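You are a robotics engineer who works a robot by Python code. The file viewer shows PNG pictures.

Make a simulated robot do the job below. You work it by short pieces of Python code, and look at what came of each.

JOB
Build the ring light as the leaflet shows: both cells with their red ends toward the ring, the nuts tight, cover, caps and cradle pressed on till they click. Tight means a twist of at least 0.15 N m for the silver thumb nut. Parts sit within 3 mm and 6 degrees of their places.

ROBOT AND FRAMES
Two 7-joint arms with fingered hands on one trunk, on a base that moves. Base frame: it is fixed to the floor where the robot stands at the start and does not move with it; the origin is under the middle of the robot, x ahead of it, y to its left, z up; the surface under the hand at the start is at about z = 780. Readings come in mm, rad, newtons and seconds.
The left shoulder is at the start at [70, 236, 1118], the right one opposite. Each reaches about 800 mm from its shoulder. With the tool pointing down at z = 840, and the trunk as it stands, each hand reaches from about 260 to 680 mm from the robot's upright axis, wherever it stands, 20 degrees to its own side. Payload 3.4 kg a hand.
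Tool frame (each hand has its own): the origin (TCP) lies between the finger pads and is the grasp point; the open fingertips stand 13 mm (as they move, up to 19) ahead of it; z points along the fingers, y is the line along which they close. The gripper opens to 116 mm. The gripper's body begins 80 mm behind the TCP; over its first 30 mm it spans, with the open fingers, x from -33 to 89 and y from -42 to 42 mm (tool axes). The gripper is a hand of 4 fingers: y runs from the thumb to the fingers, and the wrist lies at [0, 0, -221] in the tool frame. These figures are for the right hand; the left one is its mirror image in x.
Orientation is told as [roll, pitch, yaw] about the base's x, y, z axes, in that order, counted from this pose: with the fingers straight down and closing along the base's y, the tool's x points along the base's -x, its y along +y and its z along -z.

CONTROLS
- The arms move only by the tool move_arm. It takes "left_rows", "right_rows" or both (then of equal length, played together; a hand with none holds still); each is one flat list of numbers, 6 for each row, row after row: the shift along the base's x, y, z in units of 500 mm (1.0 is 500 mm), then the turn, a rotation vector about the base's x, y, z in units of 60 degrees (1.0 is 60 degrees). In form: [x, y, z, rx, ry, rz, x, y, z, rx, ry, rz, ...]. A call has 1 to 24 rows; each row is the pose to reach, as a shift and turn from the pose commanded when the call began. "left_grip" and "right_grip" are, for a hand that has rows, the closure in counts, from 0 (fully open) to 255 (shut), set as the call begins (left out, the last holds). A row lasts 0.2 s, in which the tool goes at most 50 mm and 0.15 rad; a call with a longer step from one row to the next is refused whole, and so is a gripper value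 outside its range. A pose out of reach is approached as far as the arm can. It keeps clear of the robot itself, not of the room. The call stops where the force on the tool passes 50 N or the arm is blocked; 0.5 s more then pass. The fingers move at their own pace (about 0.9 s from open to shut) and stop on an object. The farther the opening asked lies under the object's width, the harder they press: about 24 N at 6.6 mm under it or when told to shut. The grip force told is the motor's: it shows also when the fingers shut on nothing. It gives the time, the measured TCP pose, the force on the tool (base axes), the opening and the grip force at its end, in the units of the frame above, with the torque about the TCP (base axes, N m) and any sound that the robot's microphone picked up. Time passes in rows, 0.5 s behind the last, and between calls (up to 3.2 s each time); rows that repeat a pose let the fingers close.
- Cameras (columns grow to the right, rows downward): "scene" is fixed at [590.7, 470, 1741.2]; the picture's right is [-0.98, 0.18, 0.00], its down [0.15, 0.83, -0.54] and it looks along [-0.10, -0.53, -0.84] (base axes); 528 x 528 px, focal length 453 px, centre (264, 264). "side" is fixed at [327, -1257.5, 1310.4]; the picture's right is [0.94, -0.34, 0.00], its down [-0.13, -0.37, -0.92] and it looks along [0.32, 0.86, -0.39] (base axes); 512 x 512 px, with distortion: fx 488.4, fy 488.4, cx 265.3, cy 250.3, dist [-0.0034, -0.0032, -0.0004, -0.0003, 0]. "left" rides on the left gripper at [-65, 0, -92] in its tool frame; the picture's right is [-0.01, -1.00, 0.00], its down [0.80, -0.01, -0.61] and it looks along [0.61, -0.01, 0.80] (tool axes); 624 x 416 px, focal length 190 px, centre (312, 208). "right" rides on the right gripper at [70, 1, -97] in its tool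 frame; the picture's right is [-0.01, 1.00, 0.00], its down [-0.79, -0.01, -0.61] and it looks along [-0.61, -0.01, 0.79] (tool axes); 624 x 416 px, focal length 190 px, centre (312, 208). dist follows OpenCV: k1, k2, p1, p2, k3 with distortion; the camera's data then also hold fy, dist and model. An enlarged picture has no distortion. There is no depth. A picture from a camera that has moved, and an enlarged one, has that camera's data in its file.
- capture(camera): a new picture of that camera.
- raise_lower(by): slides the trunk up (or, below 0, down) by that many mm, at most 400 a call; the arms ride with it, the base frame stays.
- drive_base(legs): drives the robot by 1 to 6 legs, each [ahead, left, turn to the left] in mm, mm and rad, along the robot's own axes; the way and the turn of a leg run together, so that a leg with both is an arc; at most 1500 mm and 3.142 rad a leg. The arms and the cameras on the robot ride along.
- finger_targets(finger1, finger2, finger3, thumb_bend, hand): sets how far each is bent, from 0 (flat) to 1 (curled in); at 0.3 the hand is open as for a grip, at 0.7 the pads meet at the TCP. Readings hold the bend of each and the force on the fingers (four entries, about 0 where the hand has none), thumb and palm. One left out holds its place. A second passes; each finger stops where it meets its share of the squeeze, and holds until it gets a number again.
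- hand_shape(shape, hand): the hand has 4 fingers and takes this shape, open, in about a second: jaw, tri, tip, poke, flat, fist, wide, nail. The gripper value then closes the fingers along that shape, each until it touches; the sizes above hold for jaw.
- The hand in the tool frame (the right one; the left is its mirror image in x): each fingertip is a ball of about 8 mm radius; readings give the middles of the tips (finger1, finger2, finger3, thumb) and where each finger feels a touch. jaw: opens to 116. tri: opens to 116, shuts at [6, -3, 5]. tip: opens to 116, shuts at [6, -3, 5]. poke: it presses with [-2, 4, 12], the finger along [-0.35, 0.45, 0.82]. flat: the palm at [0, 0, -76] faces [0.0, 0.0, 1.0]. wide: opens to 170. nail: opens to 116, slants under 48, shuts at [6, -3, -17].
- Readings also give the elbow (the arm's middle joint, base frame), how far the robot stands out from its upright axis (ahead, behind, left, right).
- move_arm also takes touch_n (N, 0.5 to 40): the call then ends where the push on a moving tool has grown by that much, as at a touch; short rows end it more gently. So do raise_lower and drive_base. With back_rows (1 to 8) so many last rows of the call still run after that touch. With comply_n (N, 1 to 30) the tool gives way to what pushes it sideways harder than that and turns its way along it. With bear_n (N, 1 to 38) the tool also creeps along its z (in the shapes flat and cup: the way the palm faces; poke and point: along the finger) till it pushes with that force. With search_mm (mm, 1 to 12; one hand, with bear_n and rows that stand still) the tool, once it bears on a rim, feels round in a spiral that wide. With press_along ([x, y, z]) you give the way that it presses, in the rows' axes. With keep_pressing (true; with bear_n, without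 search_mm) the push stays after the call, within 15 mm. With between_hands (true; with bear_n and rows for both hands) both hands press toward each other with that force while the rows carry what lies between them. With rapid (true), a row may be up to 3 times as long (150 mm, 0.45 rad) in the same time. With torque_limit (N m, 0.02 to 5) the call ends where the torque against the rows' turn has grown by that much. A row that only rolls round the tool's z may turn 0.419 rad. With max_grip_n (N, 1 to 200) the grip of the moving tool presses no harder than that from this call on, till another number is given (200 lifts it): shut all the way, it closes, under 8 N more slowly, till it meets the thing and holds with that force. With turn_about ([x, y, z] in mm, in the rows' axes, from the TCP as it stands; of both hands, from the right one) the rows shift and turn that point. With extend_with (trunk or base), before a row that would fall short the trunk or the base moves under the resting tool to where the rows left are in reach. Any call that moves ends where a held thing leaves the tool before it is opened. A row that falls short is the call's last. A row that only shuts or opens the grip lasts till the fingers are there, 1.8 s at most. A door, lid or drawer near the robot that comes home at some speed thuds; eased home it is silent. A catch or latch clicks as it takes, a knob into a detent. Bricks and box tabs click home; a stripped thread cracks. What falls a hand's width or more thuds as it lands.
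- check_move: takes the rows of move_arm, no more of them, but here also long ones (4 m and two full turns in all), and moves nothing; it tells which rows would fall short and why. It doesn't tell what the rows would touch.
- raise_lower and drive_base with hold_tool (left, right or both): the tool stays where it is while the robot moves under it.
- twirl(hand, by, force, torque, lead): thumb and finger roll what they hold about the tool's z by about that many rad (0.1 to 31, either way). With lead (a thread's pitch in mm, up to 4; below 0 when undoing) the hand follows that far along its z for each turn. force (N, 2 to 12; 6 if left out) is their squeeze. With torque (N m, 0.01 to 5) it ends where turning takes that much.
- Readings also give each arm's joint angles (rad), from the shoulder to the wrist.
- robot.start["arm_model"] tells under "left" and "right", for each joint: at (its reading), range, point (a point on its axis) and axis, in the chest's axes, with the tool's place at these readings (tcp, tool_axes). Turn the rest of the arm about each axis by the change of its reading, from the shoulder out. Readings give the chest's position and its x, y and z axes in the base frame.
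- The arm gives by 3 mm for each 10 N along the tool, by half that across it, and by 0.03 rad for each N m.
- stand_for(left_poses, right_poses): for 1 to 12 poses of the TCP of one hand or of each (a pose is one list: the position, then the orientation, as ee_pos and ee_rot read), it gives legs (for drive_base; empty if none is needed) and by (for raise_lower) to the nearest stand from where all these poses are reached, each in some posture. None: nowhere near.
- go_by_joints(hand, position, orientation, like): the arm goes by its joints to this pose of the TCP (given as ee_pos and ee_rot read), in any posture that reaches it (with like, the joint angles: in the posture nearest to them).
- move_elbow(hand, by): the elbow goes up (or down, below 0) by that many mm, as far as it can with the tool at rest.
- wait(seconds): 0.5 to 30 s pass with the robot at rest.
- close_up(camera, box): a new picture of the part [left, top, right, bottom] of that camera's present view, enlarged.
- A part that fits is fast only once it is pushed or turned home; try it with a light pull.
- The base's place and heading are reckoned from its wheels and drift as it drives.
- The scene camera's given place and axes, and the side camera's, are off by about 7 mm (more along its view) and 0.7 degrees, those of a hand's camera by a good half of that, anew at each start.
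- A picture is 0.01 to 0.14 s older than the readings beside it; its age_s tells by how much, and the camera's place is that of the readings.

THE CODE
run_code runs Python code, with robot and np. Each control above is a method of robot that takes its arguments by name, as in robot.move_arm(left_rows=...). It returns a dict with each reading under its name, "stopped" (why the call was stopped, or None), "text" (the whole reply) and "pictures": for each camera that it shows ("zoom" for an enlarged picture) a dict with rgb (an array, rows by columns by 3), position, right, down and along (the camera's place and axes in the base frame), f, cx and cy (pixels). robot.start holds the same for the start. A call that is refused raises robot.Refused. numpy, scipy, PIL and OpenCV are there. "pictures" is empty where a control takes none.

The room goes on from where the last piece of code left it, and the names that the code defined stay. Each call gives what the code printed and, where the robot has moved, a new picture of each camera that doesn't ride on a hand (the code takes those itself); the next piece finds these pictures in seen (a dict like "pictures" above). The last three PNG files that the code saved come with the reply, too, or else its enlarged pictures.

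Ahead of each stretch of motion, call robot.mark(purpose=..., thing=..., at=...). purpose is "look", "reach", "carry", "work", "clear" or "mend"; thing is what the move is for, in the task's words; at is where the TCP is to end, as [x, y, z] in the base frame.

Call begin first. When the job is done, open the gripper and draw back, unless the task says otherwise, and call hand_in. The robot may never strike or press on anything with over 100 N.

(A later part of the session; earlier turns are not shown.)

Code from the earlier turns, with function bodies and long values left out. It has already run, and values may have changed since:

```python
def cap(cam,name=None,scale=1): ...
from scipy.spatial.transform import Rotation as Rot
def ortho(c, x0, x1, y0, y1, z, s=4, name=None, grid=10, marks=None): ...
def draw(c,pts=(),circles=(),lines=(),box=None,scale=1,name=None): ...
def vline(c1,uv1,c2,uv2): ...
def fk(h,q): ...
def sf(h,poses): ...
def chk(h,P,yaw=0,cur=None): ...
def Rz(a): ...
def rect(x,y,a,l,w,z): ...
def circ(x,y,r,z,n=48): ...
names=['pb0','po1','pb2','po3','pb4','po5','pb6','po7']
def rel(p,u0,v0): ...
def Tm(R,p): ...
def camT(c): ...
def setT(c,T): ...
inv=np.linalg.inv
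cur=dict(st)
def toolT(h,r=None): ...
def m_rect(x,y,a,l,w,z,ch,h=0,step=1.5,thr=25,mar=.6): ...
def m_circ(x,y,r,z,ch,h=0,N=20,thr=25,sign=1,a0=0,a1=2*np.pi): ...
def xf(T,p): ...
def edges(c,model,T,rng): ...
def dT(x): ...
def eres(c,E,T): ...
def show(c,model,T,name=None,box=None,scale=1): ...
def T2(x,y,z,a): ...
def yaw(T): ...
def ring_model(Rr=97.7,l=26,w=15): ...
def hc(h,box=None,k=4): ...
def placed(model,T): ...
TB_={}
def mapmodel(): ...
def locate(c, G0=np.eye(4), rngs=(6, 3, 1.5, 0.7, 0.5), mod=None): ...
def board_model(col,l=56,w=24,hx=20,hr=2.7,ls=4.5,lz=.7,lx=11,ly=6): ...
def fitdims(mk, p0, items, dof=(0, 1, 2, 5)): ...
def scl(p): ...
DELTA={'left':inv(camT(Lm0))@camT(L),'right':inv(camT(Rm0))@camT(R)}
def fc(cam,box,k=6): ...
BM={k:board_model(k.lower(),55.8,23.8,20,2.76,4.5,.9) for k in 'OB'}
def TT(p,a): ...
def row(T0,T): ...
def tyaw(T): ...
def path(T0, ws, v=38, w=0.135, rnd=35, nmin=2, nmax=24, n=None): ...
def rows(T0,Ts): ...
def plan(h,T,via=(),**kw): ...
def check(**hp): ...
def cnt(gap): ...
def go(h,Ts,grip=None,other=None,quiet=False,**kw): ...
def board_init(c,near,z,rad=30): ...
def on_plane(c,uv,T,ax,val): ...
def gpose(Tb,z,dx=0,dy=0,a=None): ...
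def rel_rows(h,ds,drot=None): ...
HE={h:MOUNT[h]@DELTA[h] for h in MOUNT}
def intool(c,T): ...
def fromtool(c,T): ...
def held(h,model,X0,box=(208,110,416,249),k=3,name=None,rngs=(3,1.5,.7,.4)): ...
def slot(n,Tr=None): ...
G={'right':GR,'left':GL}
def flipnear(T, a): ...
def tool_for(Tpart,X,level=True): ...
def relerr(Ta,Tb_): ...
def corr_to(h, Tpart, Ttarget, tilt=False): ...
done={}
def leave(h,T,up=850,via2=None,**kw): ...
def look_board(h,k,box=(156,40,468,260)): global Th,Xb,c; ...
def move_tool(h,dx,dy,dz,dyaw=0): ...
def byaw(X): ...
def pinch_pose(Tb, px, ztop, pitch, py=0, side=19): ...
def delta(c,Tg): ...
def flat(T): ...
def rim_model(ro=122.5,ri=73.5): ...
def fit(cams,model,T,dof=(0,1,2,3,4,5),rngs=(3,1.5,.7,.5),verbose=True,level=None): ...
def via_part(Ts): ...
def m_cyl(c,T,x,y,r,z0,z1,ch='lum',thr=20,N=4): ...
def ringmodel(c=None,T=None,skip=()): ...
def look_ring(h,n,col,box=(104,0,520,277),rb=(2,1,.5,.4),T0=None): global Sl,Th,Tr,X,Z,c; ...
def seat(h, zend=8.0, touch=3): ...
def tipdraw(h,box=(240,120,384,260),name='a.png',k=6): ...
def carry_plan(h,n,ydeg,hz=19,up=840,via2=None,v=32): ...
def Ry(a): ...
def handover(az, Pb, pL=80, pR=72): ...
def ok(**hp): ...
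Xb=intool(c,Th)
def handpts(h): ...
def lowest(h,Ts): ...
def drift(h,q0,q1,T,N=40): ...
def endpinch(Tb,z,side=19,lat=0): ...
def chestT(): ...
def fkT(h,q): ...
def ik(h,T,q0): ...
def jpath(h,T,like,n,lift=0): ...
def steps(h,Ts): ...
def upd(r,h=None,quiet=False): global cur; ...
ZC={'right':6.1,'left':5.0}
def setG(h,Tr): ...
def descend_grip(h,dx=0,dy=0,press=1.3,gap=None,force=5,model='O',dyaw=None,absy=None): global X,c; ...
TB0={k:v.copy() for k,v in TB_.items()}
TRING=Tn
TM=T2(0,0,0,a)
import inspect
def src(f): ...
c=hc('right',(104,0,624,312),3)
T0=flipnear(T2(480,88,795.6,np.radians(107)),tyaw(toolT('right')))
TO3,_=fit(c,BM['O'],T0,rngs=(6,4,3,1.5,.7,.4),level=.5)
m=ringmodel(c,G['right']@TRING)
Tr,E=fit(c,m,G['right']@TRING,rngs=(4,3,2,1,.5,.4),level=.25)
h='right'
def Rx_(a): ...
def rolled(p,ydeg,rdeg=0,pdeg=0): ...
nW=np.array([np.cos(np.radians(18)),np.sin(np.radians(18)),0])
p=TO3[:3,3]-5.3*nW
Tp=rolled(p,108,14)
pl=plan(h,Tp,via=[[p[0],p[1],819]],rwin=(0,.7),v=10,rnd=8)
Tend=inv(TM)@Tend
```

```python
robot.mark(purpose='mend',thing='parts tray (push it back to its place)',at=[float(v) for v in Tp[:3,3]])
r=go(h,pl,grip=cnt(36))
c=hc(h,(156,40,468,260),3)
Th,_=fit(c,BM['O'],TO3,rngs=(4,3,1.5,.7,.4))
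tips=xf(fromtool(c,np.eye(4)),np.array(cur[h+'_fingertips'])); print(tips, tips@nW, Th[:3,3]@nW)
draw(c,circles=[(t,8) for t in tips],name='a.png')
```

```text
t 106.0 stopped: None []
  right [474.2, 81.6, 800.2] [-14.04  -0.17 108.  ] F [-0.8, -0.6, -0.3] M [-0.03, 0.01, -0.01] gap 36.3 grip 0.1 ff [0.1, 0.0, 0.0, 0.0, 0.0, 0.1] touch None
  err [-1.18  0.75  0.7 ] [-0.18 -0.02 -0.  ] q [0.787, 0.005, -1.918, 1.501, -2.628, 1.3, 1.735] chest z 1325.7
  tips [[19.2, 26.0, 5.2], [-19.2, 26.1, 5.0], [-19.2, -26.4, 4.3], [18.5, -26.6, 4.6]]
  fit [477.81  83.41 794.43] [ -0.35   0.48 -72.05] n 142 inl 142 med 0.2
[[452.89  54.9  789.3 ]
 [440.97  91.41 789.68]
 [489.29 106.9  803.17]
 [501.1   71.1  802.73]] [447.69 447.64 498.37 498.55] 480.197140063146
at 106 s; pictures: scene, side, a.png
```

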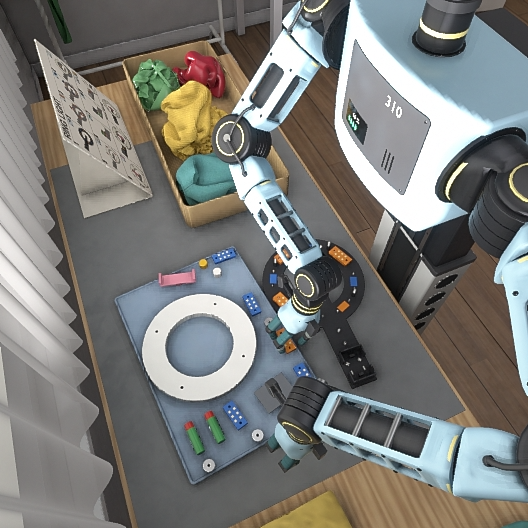

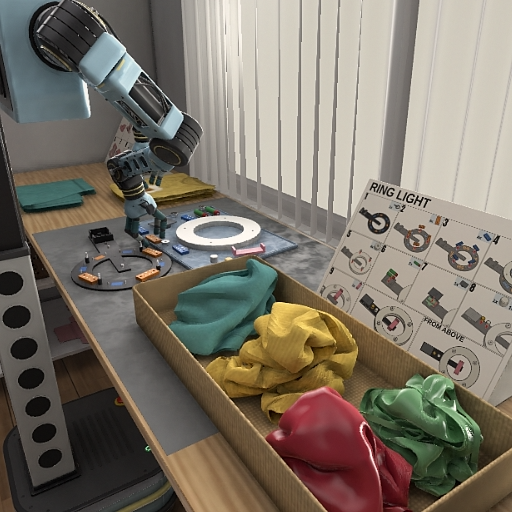

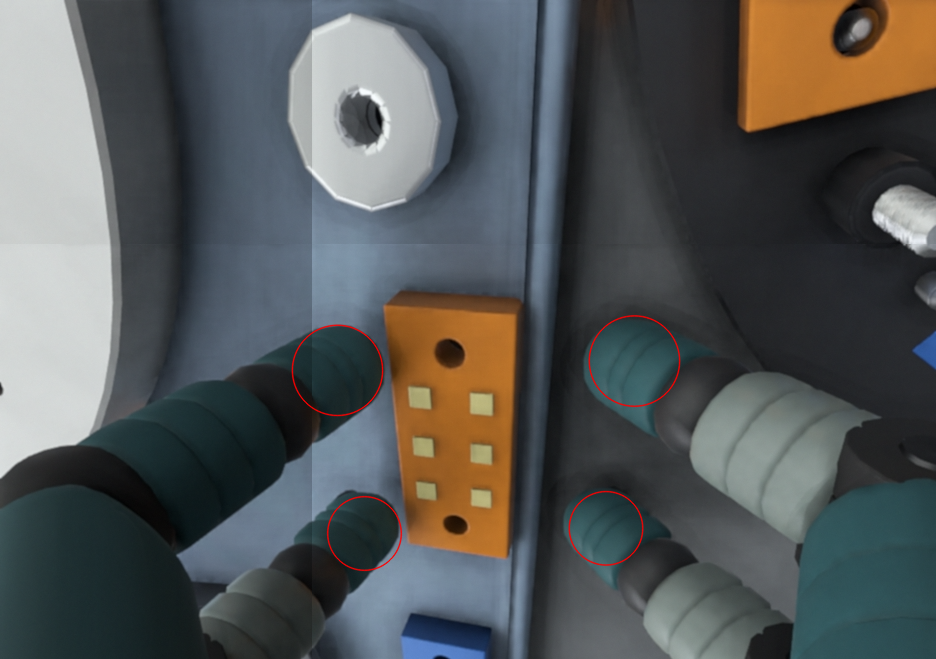

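```python
T0=toolT(h); Tc=T0.copy(); Tc[:3,3]+=7*nW; Te=inv(TM)@Tc; Te[2,3]=T0[2,3]+.3
robot.mark(purpose='mend',thing='parts tray (push it back to its place)',at=[float(v) for v in Te[:3,3]])
pl=rel_rows(h,[4*nW])+path(rel_rows(h,[4*nW])[0],dict(T=Te,via=[Tc[:3,3]+nW]),v=12,rnd=3)
print(len(pl),ok(right=pl))
r=go(h,pl)
c=hc(h,(104,0,520,277),3)
Th,_=fit(c,BM['O'],inv(TM)@TO3,rngs=(8,5,3,1.5,.7,.4))
tips=xf(fromtool(c,np.eye(4)),np.array(cur[h+'_fingertips']))
draw(c,circles=[(t,8) for t in tips],name='a.png')
cap('scene','scene.png',2)
```

```text
10 ok
t 108.5 stopped: None []
  right [560.5, 93.8, 801.7] [-14.09   0.06 103.48] F [-0.8, -0.5, 1.1] M [0.01, 0.03, 0.02] gap 36.3 grip 0.1 ff [0.1, 1.5, 0.1, 0.1, 0.0, 0.1] touch [None, [-18.9, 22.3, 4.8], None, None]
  err [ 0.65 -0.81 -1.2 ] [ 0.21  0.11 -0.37] q [0.846, -0.01, -1.81, 1.288, -2.515, 1.206, 1.587] chest z 1325.7
  tips [[18.7, 25.2, 3.4], [-19.2, 25.1, 4.0], [-19.2, -26.4, 4.3], [18.5, -26.6, 4.6]]
  fit [554.23  95.79 795.13] [ -0.17   0.32 -74.18] n 142 inl 142 med 0.19
at 109 s; pictures: scene, side, a.png, scene.png
```

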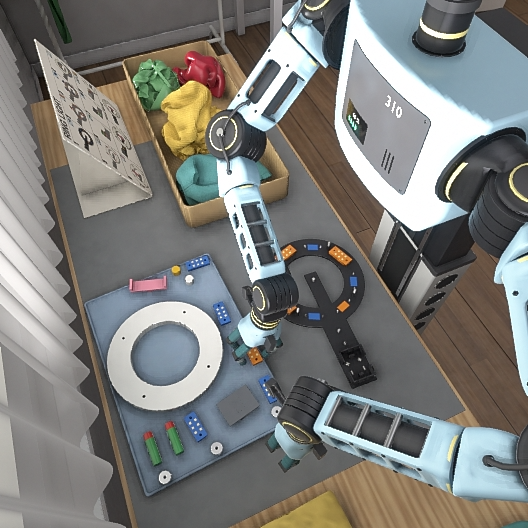

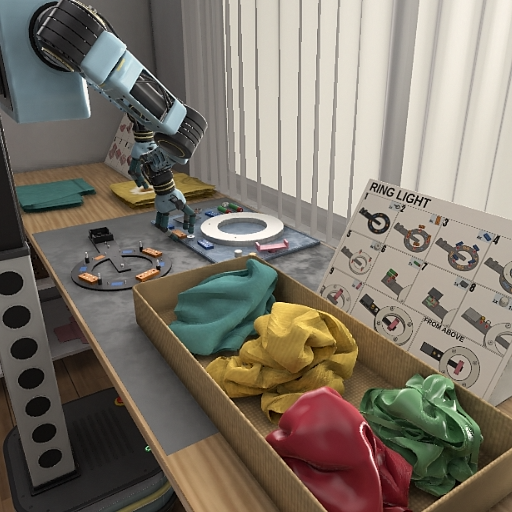

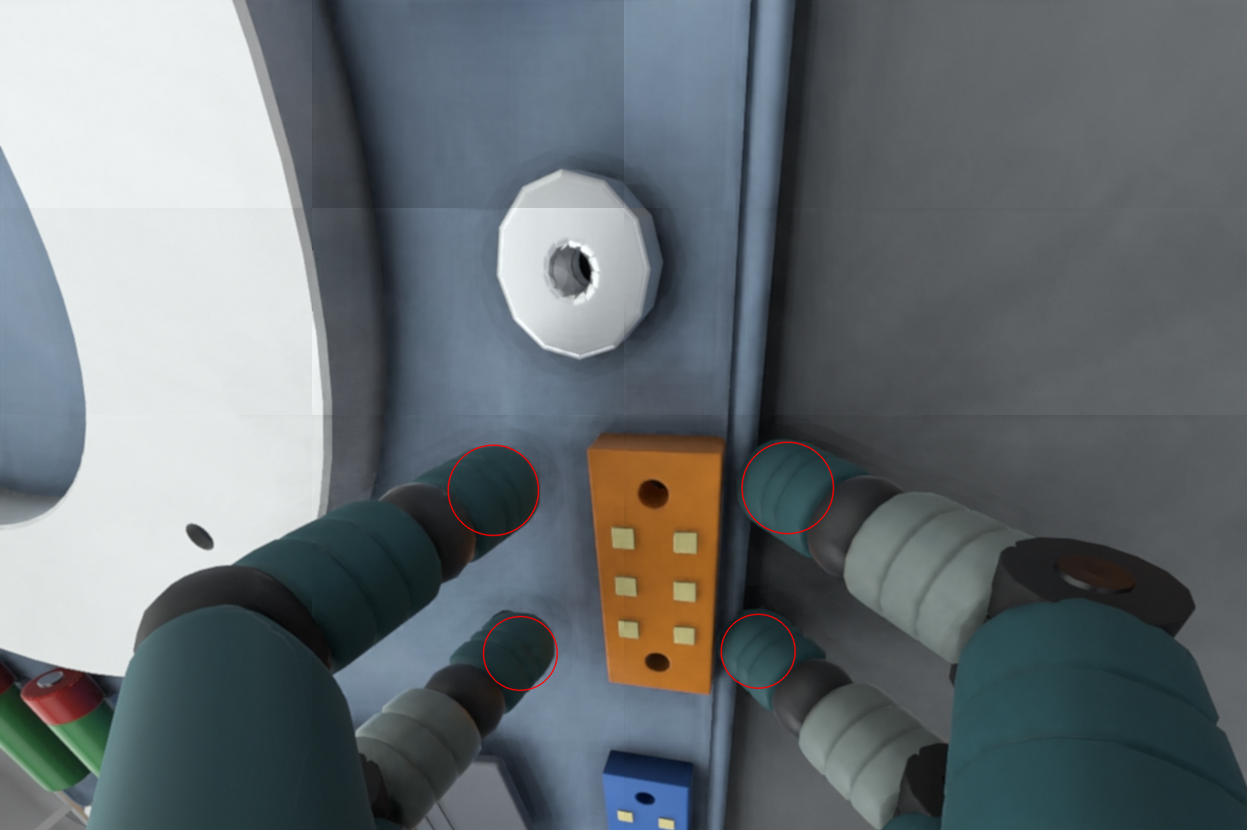

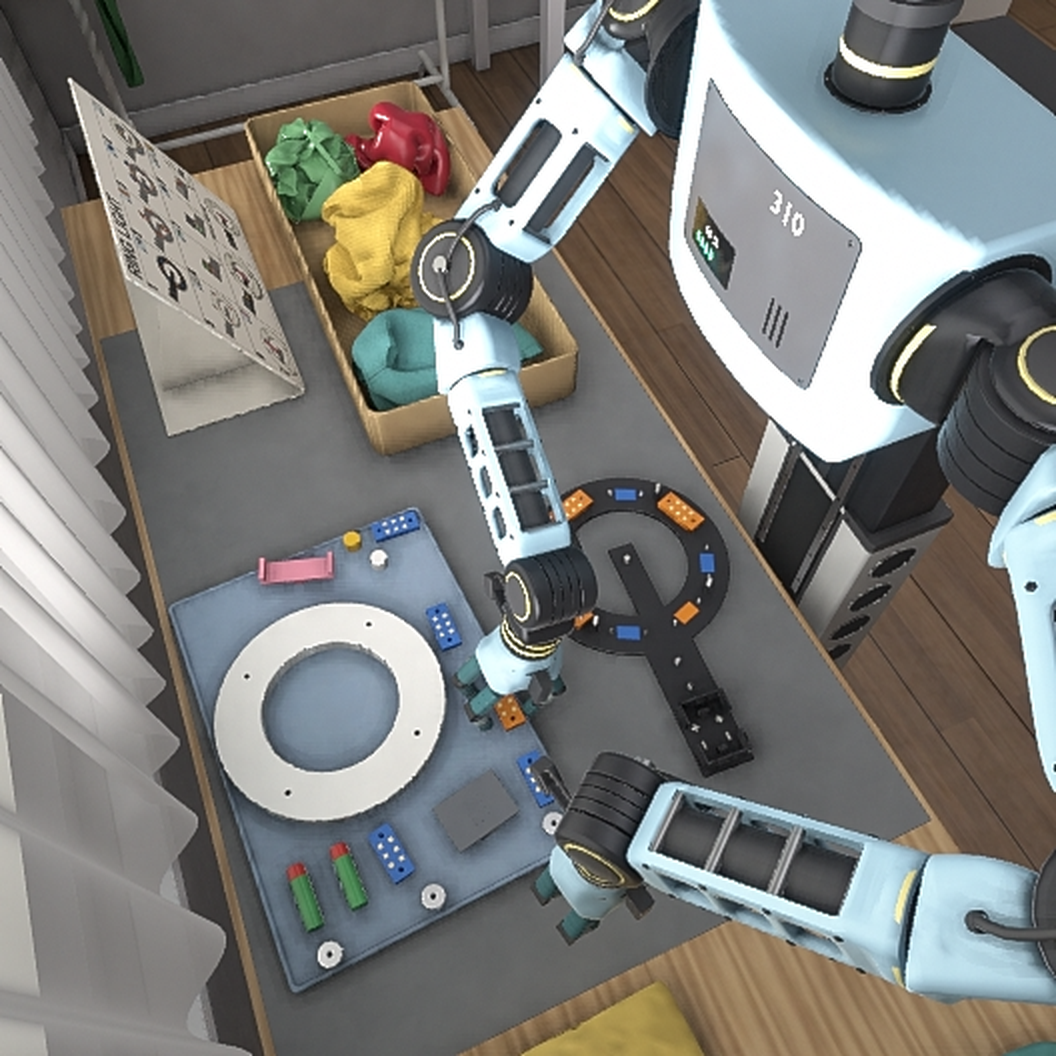

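```python
TMold=TM.copy(); TM=flat(Th)@inv(flat(inv(TMold)@TO3)); TM[2,3]=0; print(TM, xf(TM,np.array([712,68,0.])))
a=yaw(Th)+np.pi; nW=np.array([np.sin(a),-np.cos(a),0]); print(np.degrees(a),nW)
off=toolT(h)[:3,3]-fromtool(c,np.eye(4))[:3,3]; print('off',off)
cb=Th[:3,3]+off*[1,1,0]
def P(s,z): return np.r_[(cb+s*nW)[:2],z]
print('tips rel',(tips-Th[:3,3])@nW, tips[:,2])
# gap 30: outer ball centre = TCP-23; the board's near edge at -11.9
ws=[rolled(P(1.0,803.5),np.degrees(a),10),rolled(P(1.5,805.6),np.degrees(a),5),rolled(P(3.0,805.8),np.degrees(a),0),
    rolled(P(7,805.6),np.degrees(a),0),rolled(P(11.5,805.4),np.degrees(a),0),rolled(P(16,804.6),np.degrees(a),0),rolled(P(18.5,803.6),np.degrees(a),0)]
for T in ws: 
    t_=xf(T,np.array([[19,23,4.5],[19,-23,4.5]])); print((t_-cb)@nW,t_[:,2])
```

```text
[[  1.    -0.05   0.     1.02]
 [  0.05   1.     0.   -24.54]
 [  0.     0.     1.     0.  ]
 [  0.     0.     0.     1.  ]] [708.9   77.79   0.  ]
105.81985297773969 [0.96 0.27 0.  ]
off [4.36 1.19 0.04]
tips rel [-23.42 -21.49  28.44  27.03] [792.14 791.57 804.01 803.78]
[-20.87  24.43] [795.07 803.06]
[-21.02  24.8 ] [799.11 803.12]
[-20.  26.] [801.3 801.3]
[-16.  30.] [801.1 801.1]
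[-11.5  34.5] [800.9 800.9]
[-7. 39.] [800.1 800.1]
[-4.5 41.5] [799.1 799.1]
at 109 s; pictures: none, as the robot has not moved
```

```python
for T in ws: T[2,3]+=.4
robot.mark(purpose='reach',thing='orange LED board (off the tray rim)',at=[float(v) for v in ws[-1][:3,3]])
r=go(h,ws,grip=cnt(30))
TB_['O3']=inv(G[h])@Th@T2(0,0,0,0); TB_['O3'][:3,3]+=14*nW
look_board(h,'O3')
```

```text
t 110.5 stopped: None []
  right [574.0, 102.0, 802.9] [ -0.06   0.06 105.48] F [-0.3, -0.3, -0.1] M [-0.04, 0.03, -0.02] gap 30.7 grip 0.0 ff [0.0, 0.1, 0.0, 0.0, 0.0, 0.1] touch None
  err [2.39 0.03 1.1 ] [0.04 0.07 0.34] q [0.869, -0.093, -1.682, 1.028, -2.183, 1.206, 1.215] chest z 1325.7
  tips [[19.0, 22.5, 3.9], [-19.3, 20.7, 4.5], [-18.9, -22.4, 4.4], [17.4, -23.1, 4.1]]
  fit [570.48 101.35 795.43] [  0.01  -0.17 -76.41] n 169 inl 169 med 0.18
  in tool [-0.19  0.97  8.28] [-0.02  0.2   1.82]
at 111 s; pictures: scene, side, a.png, b.png
```

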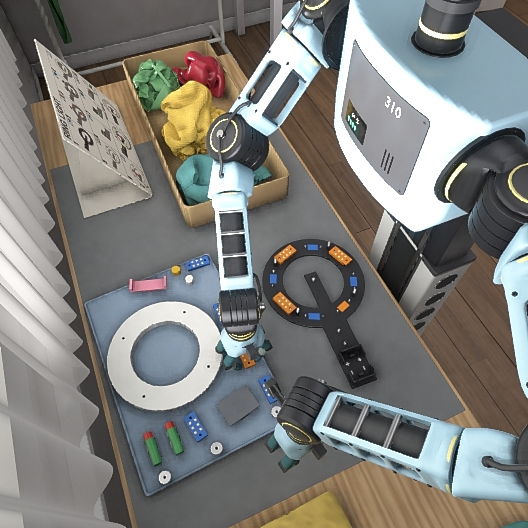

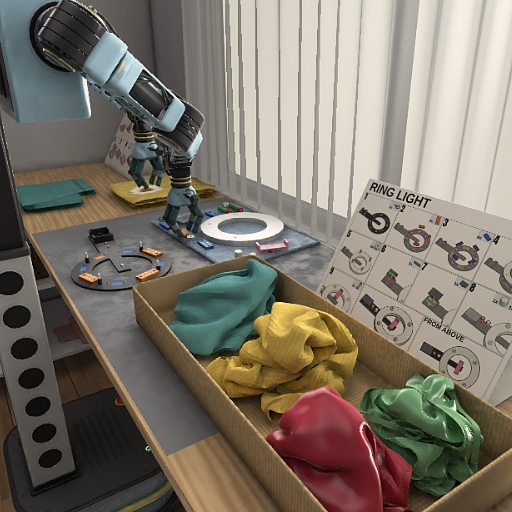

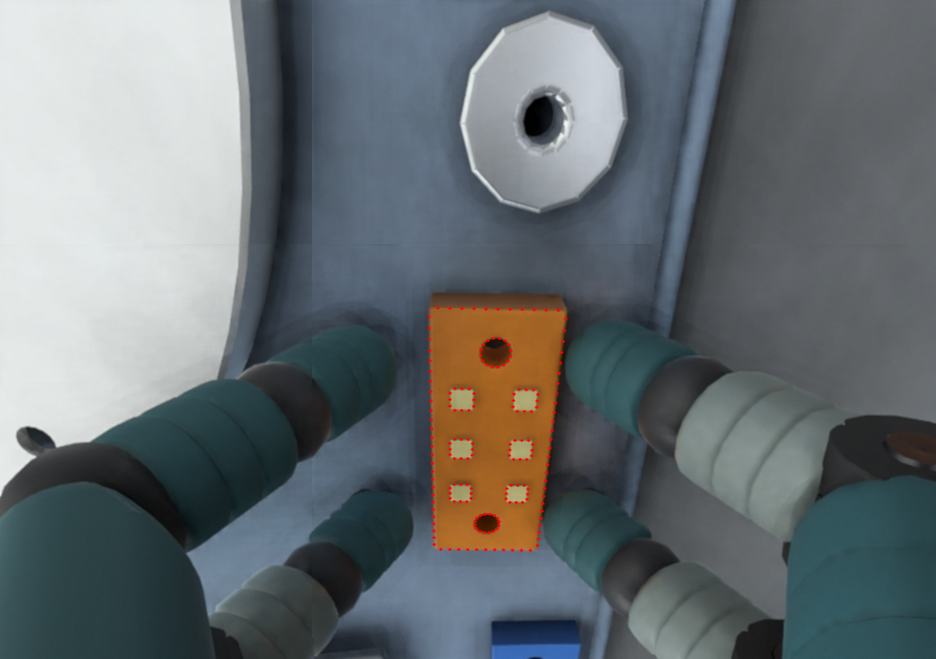

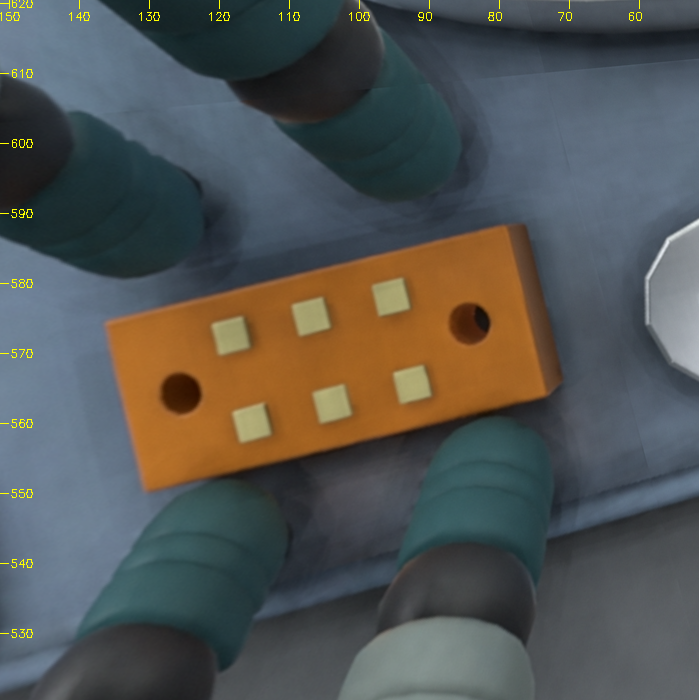

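```python
TRING=flat(inv(G['right'])@Tr); TRING[2,3]=784.9; print(TRING[:3,3],np.degrees(yaw(TRING)))
for n in names: 
    s=slot(n); print(n,s[:3,3],np.degrees(yaw(s)))
X=Tm(np.diag([1.,-1,-1]),[0,-.5,6.3])
for yd in (32,212):
    pl,Tg=carry_plan(h,'po7',yd,hz=19,up=835,v=18)
    print(yd,len(pl),Tg[:3,3],np.degrees(tyaw(Tg)),ok(right=pl[:24]))
r=robot.check_move(right_rows=rows(toolT(h),carry_plan(h,'po7',32,hz=19,up=835,v=25)[0])); print(r['text'])
```

```text
[375.65 -61.7  784.9 ] 99.50013423584855
pb0 [397.69  33.79 784.9 ] 167.00013423584855
po1 [458.76  -9.76 784.9 ] 122.00013423584855
pb2 [471.13 -83.74 784.9 ] 77.00013423584855
po3 [ 427.58 -144.8   784.9 ] 32.00013423584855
pb4 [ 353.6  -157.18  784.9 ] -12.99986576415145
po5 [ 292.54 -113.63  784.9 ] -57.99986576415142
pb6 [280.16 -39.65 784.9 ] -102.99986576415148
po7 [323.71  21.41 784.9 ] -147.99986576415142
32 21 [323.66  22.06 810.53] 31.85535973577813 ok
212 21 [324.19  21.21 810.53] -148.1446402642219 ok
every row is in reach
right fingertips at the last pose, as now bent (base frame): [[297.0, 32.0, 808.0], [330.0, 50.0, 808.0], [353.0, 13.0, 807.0], [322.0, -7.0, 807.0]]
at 111 s; pictures: scene, side
```

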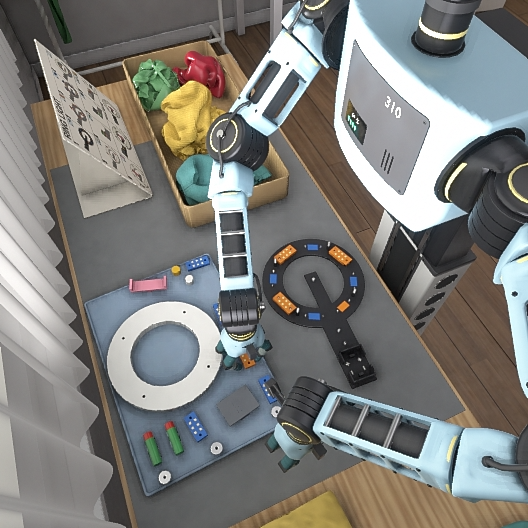

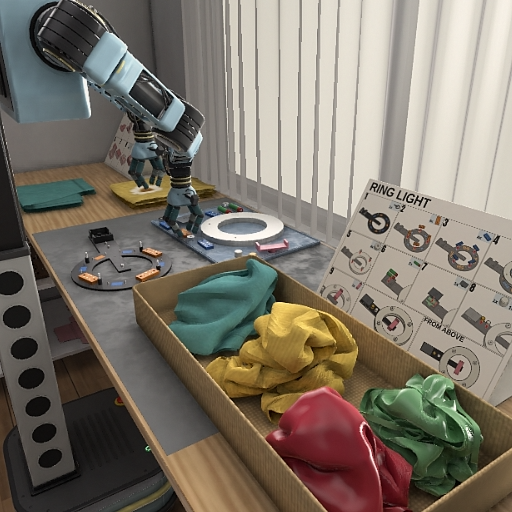

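```python
robot.mark(purpose='reach',thing='orange LED board',at=[574.,101.,800.])
d,rv=move_tool(h,Xb[0,3],0.5,-(Xb[2,3]-ZC[h]+1.0),byaw(Xb))
go(h,rel_rows(h,[d*[1,1,.7],d],rv))
go(h,rel_rows(h,[[0,0,0]]*3),grip=255,max_grip_n=5.5)
X,c=held(h,BM['O'],Tm(np.diag([1.,-1,-1]),[0,0,ZC[h]]),name='a.png',rngs=(4,3,1.5,.7,.4)); print(xf(inv(X),np.array(cur[h+'_fingertips'])))
```

```text
t 111.4 stopped: None []
  right [574.1, 103.0, 801.8] [  0.17   0.   103.88] F [0.3, -0.2, 3.9] M [0.04, 0.03, 0.02] gap 30.9 grip 0.1 ff [0.0, 2.9, 0.7, 0.1, 0.8, 0.1] touch [None, [-17.6, 25.1, 14.0], [-18.7, -25.0, 13.8], [23.4, -24.8, 13.8]]
  err [-0.63 -0.95 -2.08] [-0.   -0.24 -0.21] q [0.864, -0.099, -1.679, 1.011, -2.183, 1.201, 1.232] chest z 1325.7
  tips [[19.0, 22.5, 3.9], [-18.3, 23.4, 3.8], [-18.9, -22.4, 4.4], [17.4, -23.1, 4.1]]
t 112.6 stopped: None []
  right [574.3, 103.1, 801.5] [  0.17  -0.11 103.99] F [-0.8, 1.3, 3.7] M [0.02, 0.06, 0.05] gap 21.5 grip 4.9 ff [5.0, 6.9, 5.3, 0.0, 6.5, 0.0] touch [[17.4, 13.3, 4.4], [-19.8, 15.1, 6.8], [-18.6, -11.5, 4.1], [18.8, -12.6, 5.9]]
  err [-0.2 -0.1  0.3] [-0.11 -0.03 -0.11] q [0.864, -0.098, -1.679, 1.011, -2.183, 1.201, 1.232] chest z 1325.6
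  tips [[19.0, 18.3, 3.8], [-18.4, 19.1, 4.7], [-18.3, -16.8, 3.9], [17.5, -17.3, 4.6]]
  fit [571.35 100.62 795.05] [  0.06   0.11 -75.16] n 154 inl 147 med 0.24
  in tool [ 0.34 -0.04  6.19] [ 0.11 -0.06 -0.95]
[[ 18.35 -18.64   2.45]
 [-19.05 -18.83   1.51]
 [-18.36  17.07   2.24]
 [ 17.44  16.97   1.58]]
at 113 s; pictures: scene, side, a.png
```

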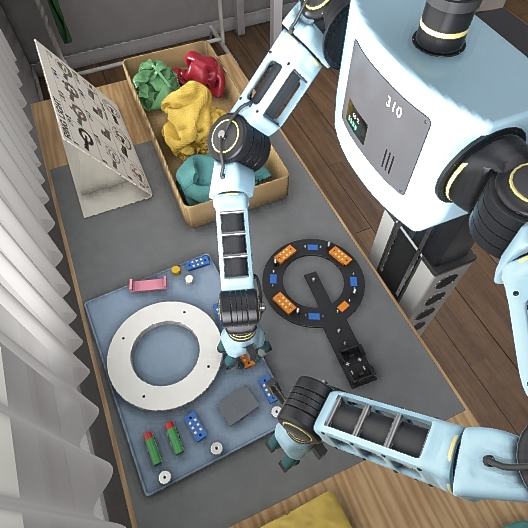

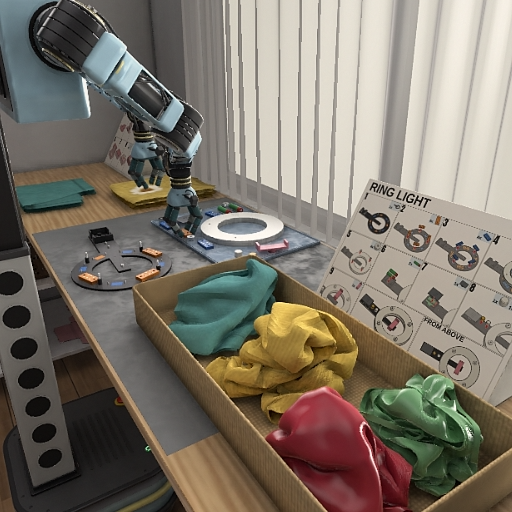

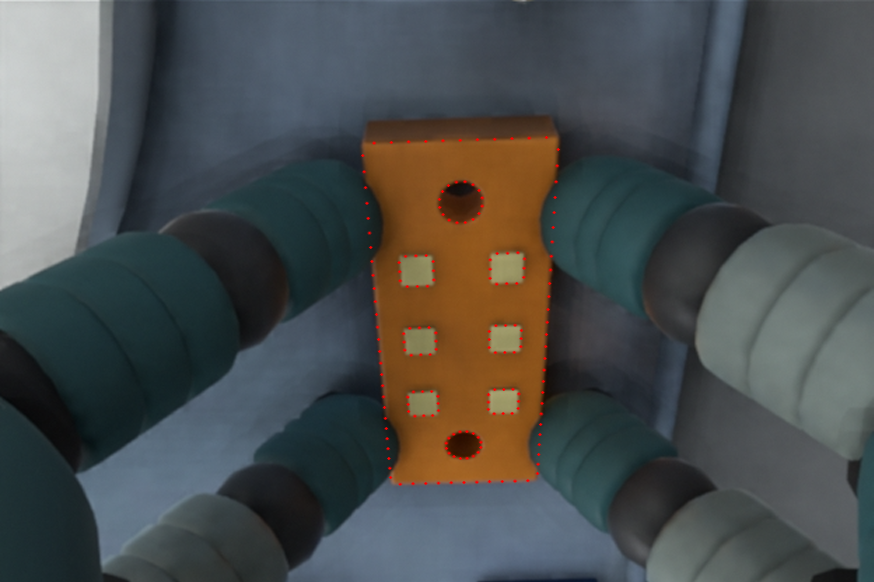

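```python
robot.mark(purpose='carry',thing='orange LED board',at=[324.,22.,810.])
go(h,rel_rows(h,[[0,0,3],[0,0,9],[0,0,16]]))
X,c=held(h,BM['O'],X,name='a.png')
```

```text
t 113.7 stopped: None []
  right [575.5, 100.9, 815.5] [  0.06   0.   103.88] F [0.3, 0.3, 0.2] M [-0.02, -0.02, 0.0] gap 21.5 grip 5.3 ff [5.0, 4.8, 4.8, 0.0, 4.8, 0.0] touch [[18.8, 11.5, 4.2], [-18.8, 12.7, 4.1], [-18.0, -11.3, 4.3], [18.8, -11.6, 4.9]]
  err [-1.2  2.2  2. ] [0.08 0.14 0.11] q [0.888, -0.068, -1.672, 1.086, -2.182, 1.239, 1.262] chest z 1325.3
  tips [[19.0, 18.3, 3.8], [-18.4, 19.1, 4.7], [-18.3, -16.8, 3.9], [19.3, -16.4, 3.9]]
  fit [572.8   99.35 808.98] [ -0.2    0.26 -75.02] n 154 inl 149 med 0.24
  in tool [ 0.24 -0.11  6.37] [-0.25 -0.27 -1.03]
at 114 s; pictures: scene, side, a.png
```

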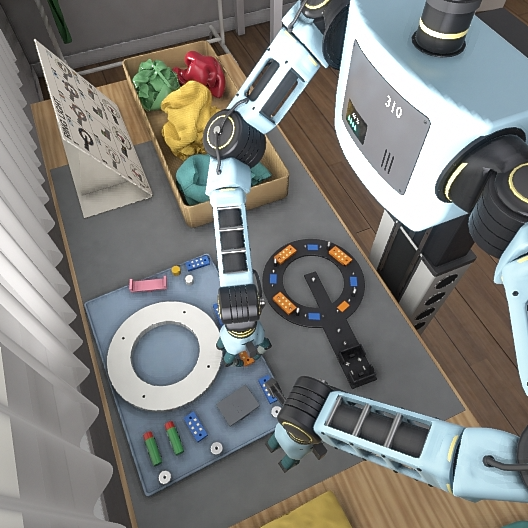

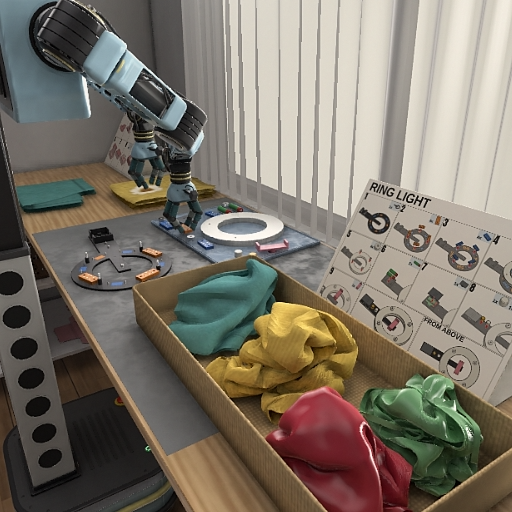

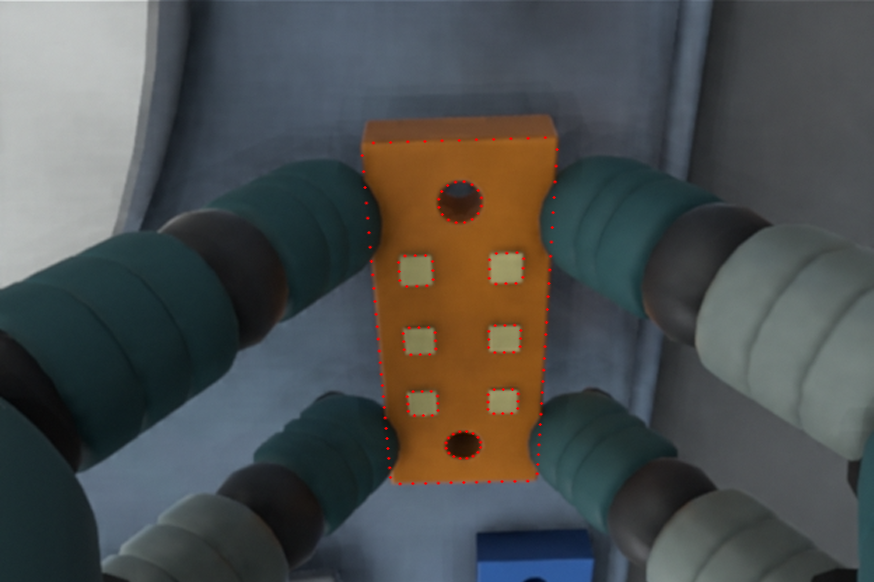

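```python
TOFF={}
for hh in('right','left'):
    Ds=[]
    for i in range(6):
        c2=hc(hh,(280,150,340,200),3); Ds.append(inv(toolT(hh))@fromtool(c2,np.eye(4)))
    D_=Tm(Rot.from_matrix([d[:3,:3] for d in Ds]).mean().as_matrix(),np.mean([d[:3,3] for d in Ds],0)); TOFF[hh]=D_
    print(hh,D_[:3,3],np.degrees(Rot.from_matrix(D_[:3,:3]).as_rotvec()),np.std([d[:3,3] for d in Ds],0))
print(HE,DELTA)
```

```text
right [0.61 3.11 0.15] [ 0.1   0.01 -0.07] [0. 0. 0.]
left [-0.14  2.15  1.38] [ 0.09 -0.02  0.06] [0. 0. 0.]
{'left': array([[  -0.02,    0.8 ,    0.6 ,  -73.4 ],
       [  -1.  ,   -0.01,   -0.02,    1.1 ],
       [  -0.01,   -0.6 ,    0.8 , -105.71],
       [   0.  ,    0.  ,    0.  ,    1.  ]]), 'right': array([[ -0.01,  -0.79,  -0.61,  61.  ],
       [  1.  ,  -0.01,  -0.  ,  -3.45],
       [ -0.01,  -0.61,   0.79, -90.23],
       [  0.  ,   0.  ,   0.  ,   1.  ]])} {'left': array([[  1.  ,   0.  ,   0.01,  -1.34],
       [ -0.  ,   1.  ,  -0.  ,   2.01],
       [ -0.01,   0.  ,   1.  , -15.67],
       [  0.  ,   0.  ,   0.  ,   1.  ]]), 'right': array([[ 1.  , -0.01,  0.  , -1.81],
       [ 0.01,  1.  ,  0.  ,  3.5 ],
       [-0.  , -0.  ,  1.  , 10.6 ],
       [ 0.  ,  0.  ,  0.  ,  1.  ]])}
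at 114 s; pictures: 894_zoom.png, 895_zoom.png, 896_zoom.png
```

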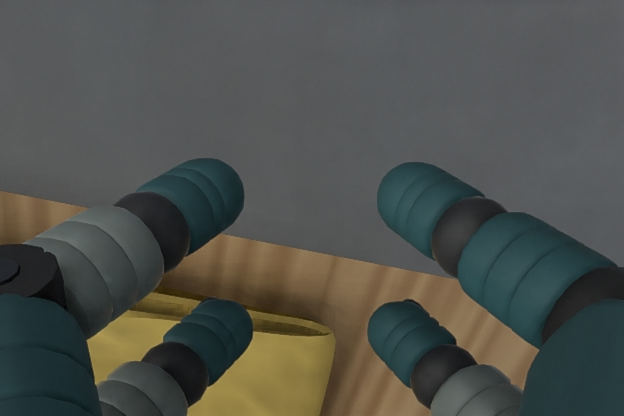

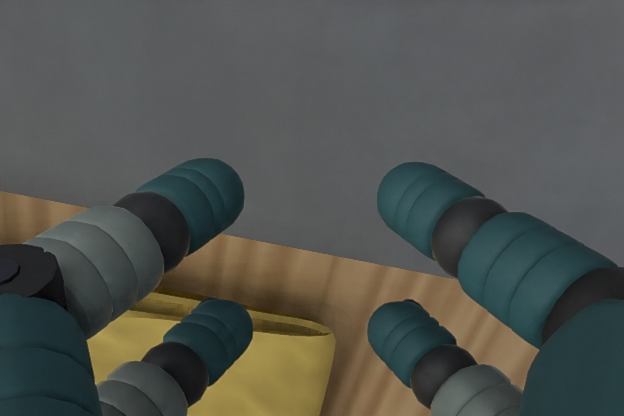

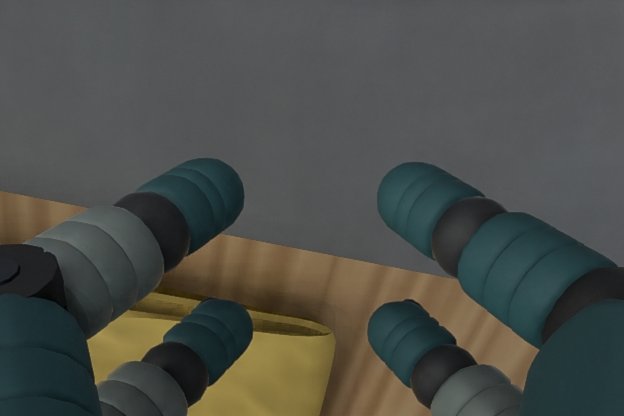

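```python
TOFF={'right':Tm(np.eye(3),[.3,3.0,0]),'left':Tm(np.eye(3),[0,1.8,.7])}
def carry2(h,n,ydeg,hz=19,up=834,via2=None,v=17):
    s=flipnear(G[h]@slot(n),np.radians(ydeg)); Xs=TOFF[h]@X; Xs[2,3]+=.3; Tg=tool_for(s@T2(0,0,hz,0),Xs,level=False); p0=toolT(h)[:3,3]
    dy=tyaw(Tg)-tyaw(toolT(h)); dy=(dy+np.pi)%(2*np.pi)-np.pi
    v2=[] if via2 is None else via2
    first=np.array((v2+[[Tg[0,3],Tg[1,3],up]])[0],float); u=(first-p0)*[1,1,0]; u/=np.linalg.norm(u)
    pl=plan(h,Tg,via=[[p0[0]+u[0]*12,p0[1]+u[1]*12,up]]+v2+[[Tg[0,3],Tg[1,3],up]],rnd=18,rwin=(.1,.85),dyaw=dy,v=v)
    return pl,Tg
pl,Tg=carry2(h,'po7',32); print(len(pl),Tg[:3,3],ok(right=pl))
r=go(h,pl)
if not r['stopped']: look_ring(h,'po7','O')
```

```text
19 [325.88  19.47 810.32] ok
t 118.0 stopped: None []
  right [324.6, 21.6, 812.5] [-0.23  0.29 30.77] F [-0.1, -0.3, -0.1] M [-0.01, -0.03, -0.01] gap 21.9 grip 5.5 ff [4.6, 4.4, 4.5, 0.1, 4.5, 0.0] touch [[18.7, 12.0, 5.4], [-18.6, 12.8, 3.2], [-18.7, -10.5, 4.6], [19.6, -12.2, 5.4]]
  err [ 1.28 -2.13 -2.18] [-0.01 -0.03  0.06] q [0.375, 0.145, -1.761, 1.756, -2.798, 1.546, 3.004] chest z 1325.4
  tips [[19.0, 18.3, 3.8], [-18.4, 19.1, 4.7], [-18.3, -16.8, 3.9], [19.1, -17.8, 4.2]]
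  fit [377.23 -60.99 783.54] [-0.08  0.02 99.35] n 137 inl 114 med 0.23
  in tool [ 0.24 -0.13  6.42]
  rel [ 1.31 -1.45 20.57] [-1.08 -0.17 -0.22]
at 118 s; pictures: scene, side, a.png
```

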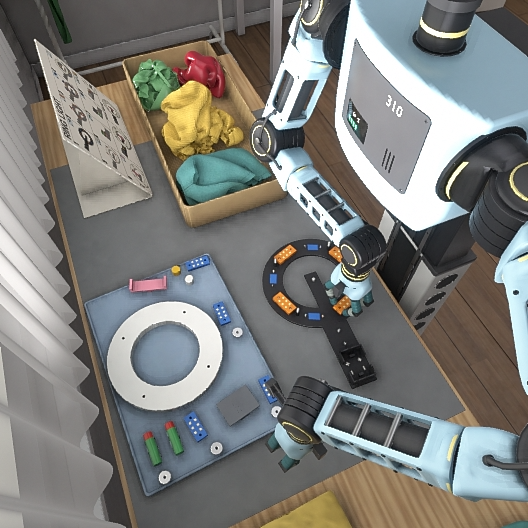

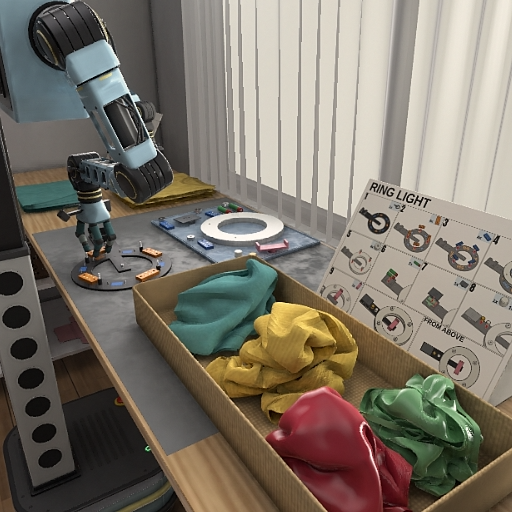

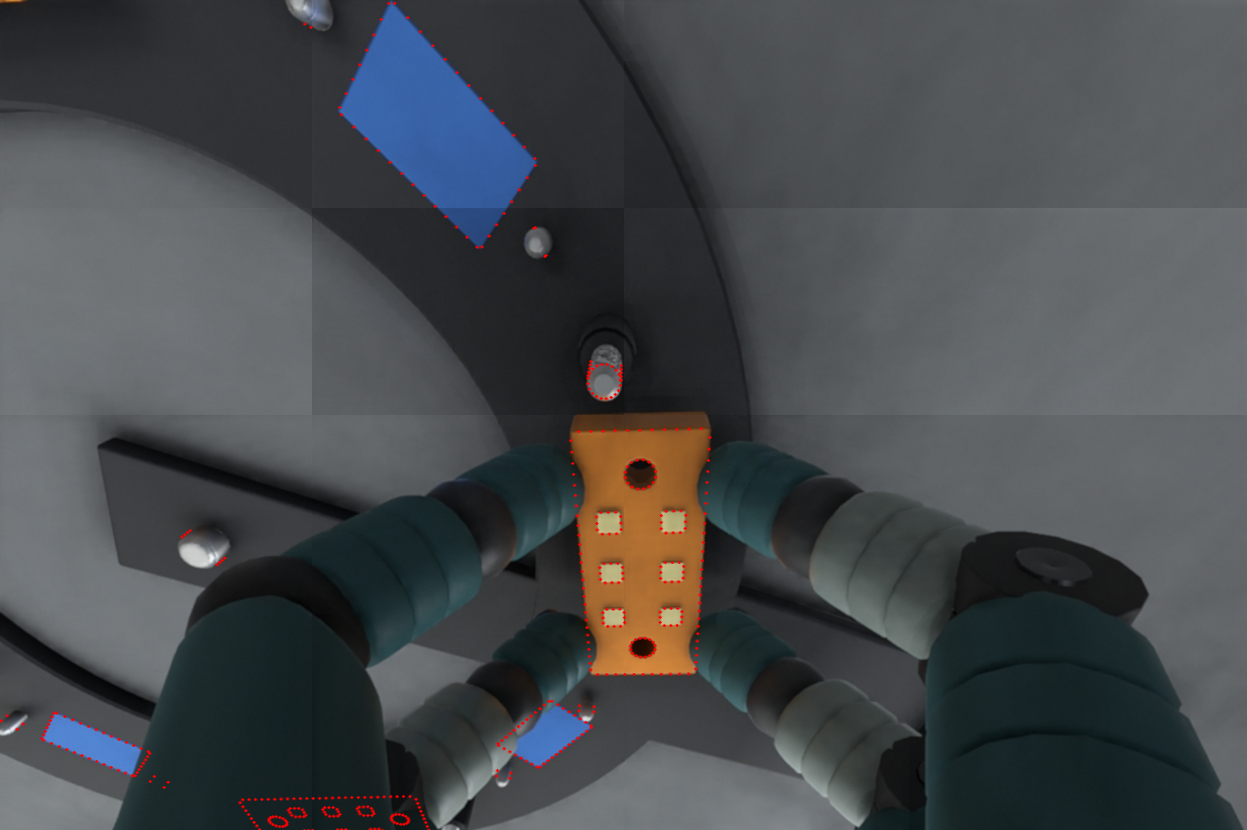

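```python
seat(h,8.5)
look_ring(h,'po7','O',T0=Tr)
```

```text
t 120.0 stopped: stopped in row 6 (right hand): the force on the tool changed by as much as was asked; the commanded pose now lies on the row's line, as far along as the tool got []
  right [328.7, 21.2, 799.7] [-0.11  0.23 30.77] F [-1.0, -0.5, 2.3] M [0.02, 0.0, 0.03] gap 20.7 grip 5.4 ff [5.2, 5.4, 4.6, 0.0, 4.6, 0.1] touch [[18.0, 13.1, 4.8], [-18.8, 14.6, 6.4], [-18.3, -11.3, 4.5], [19.1, -11.3, 4.7]]
  err [-2.15 -0.22 -0.77] [-0.13 -0.01  0.22] q [0.372, 0.148, -1.763, 1.719, -2.801, 1.506, 2.991] chest z 1325.3
  tips [[19.0, 18.3, 3.8], [-18.4, 19.1, 4.7], [-18.3, -16.8, 3.9], [19.4, -17.3, 4.7]]
  fit [375.62 -60.58 784.63] [-0.   -0.04 99.37] n 153 inl 134 med 0.21
  in tool [0.34 0.05 6.38]
  rel [-0.3   0.71  8.94] [ 0.06 -0.17 -0.06]
at 120 s; pictures: scene, side, a.png
```

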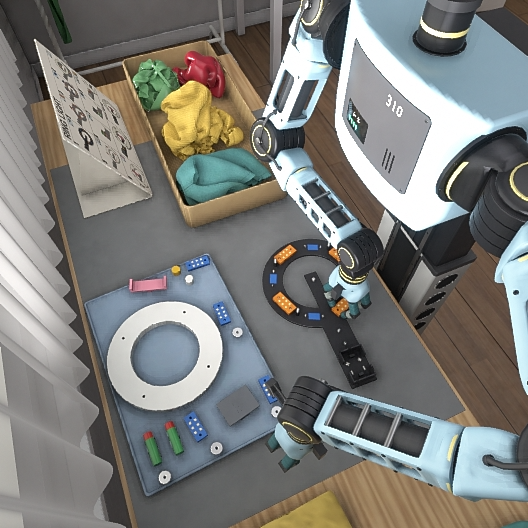

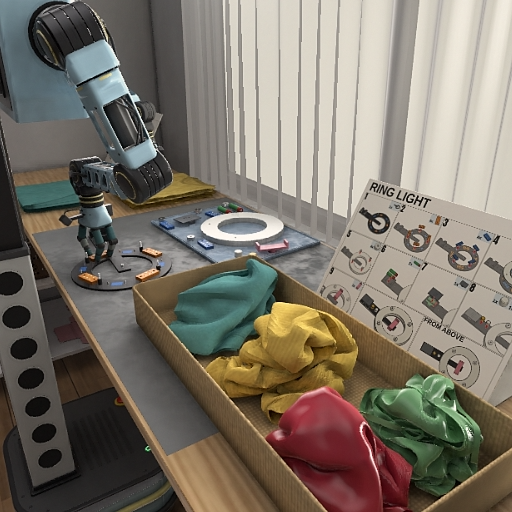

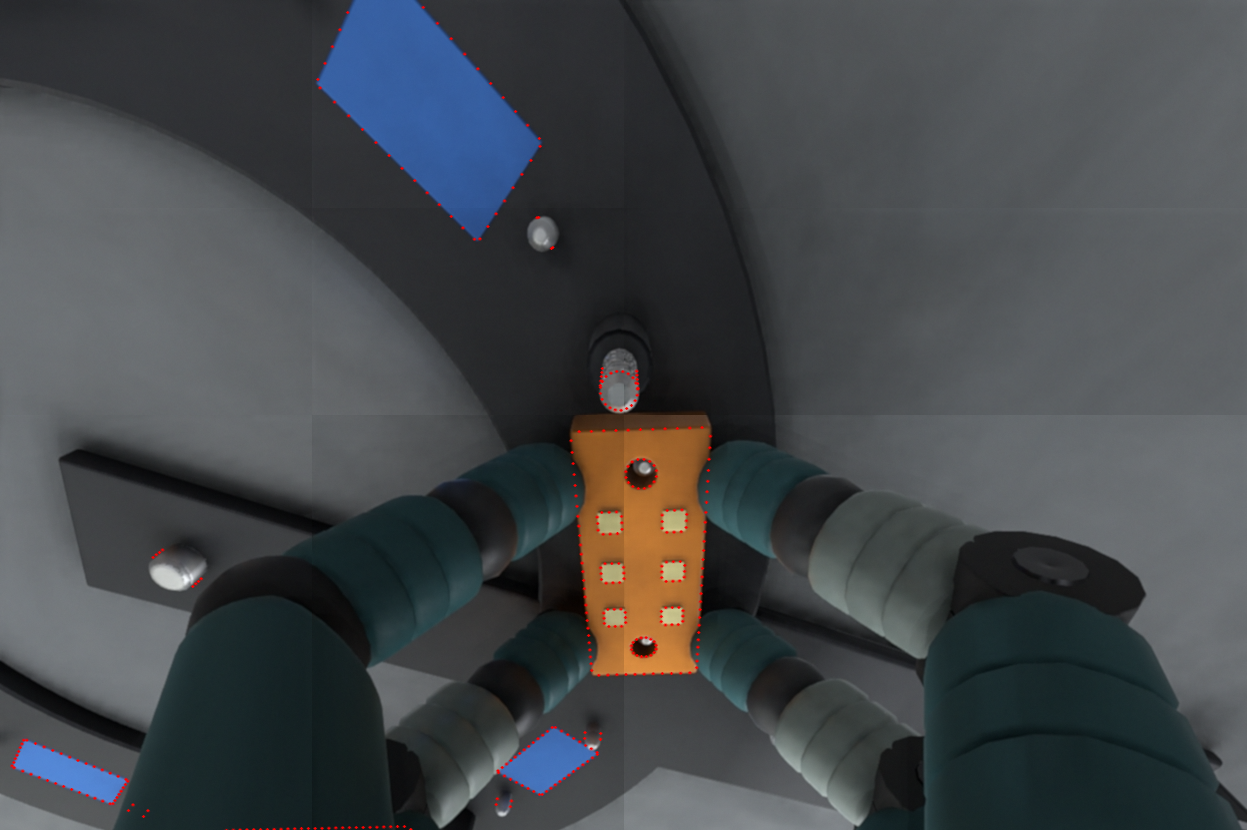

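```python
done['po7']=slot('po7',np.eye(4))@T2(0,0,8.5,0)
cs=fc('scene',(75,240,300,505),6)
for k in('B1','B2','B3','B4'):
    T0=TM@TB0[k]
    T,_=fit(cs,BM['B'],T0,dof=(0,1,5),rngs=(5,3,2,1)); print(k,T0[:3,3],np.degrees(yaw(T0)))
    TB_[k]=T
ortho(cs,480,900,-210,350,795,2.2,'a.png',20)
```

```text
fit [ 649.88 -157.11  795.62] [ 0.    0.   11.15] n 142 inl 142 med 0.17
B1 [ 649.5  -158.03  795.62] 11.071620042898854
  fit [609.6   -9.23 795.62] [  0.     0.   102.67] n 142 inl 142 med 0.15
B2 [609.04 -10.3  795.62] 102.97967329576089
  fit [535.44 185.81 795.62] [  0.     0.   105.79] n 80 inl 74 med 0.17
B3 [534.94 184.92 795.62] 105.98734012103439
  fit [695.77 232.99 795.62] [  0.     0.   113.87] n 169 inl 169 med 0.13
B4 [695.4  231.89 795.62] 113.63746513774967
at 120 s; pictures: a.png
```

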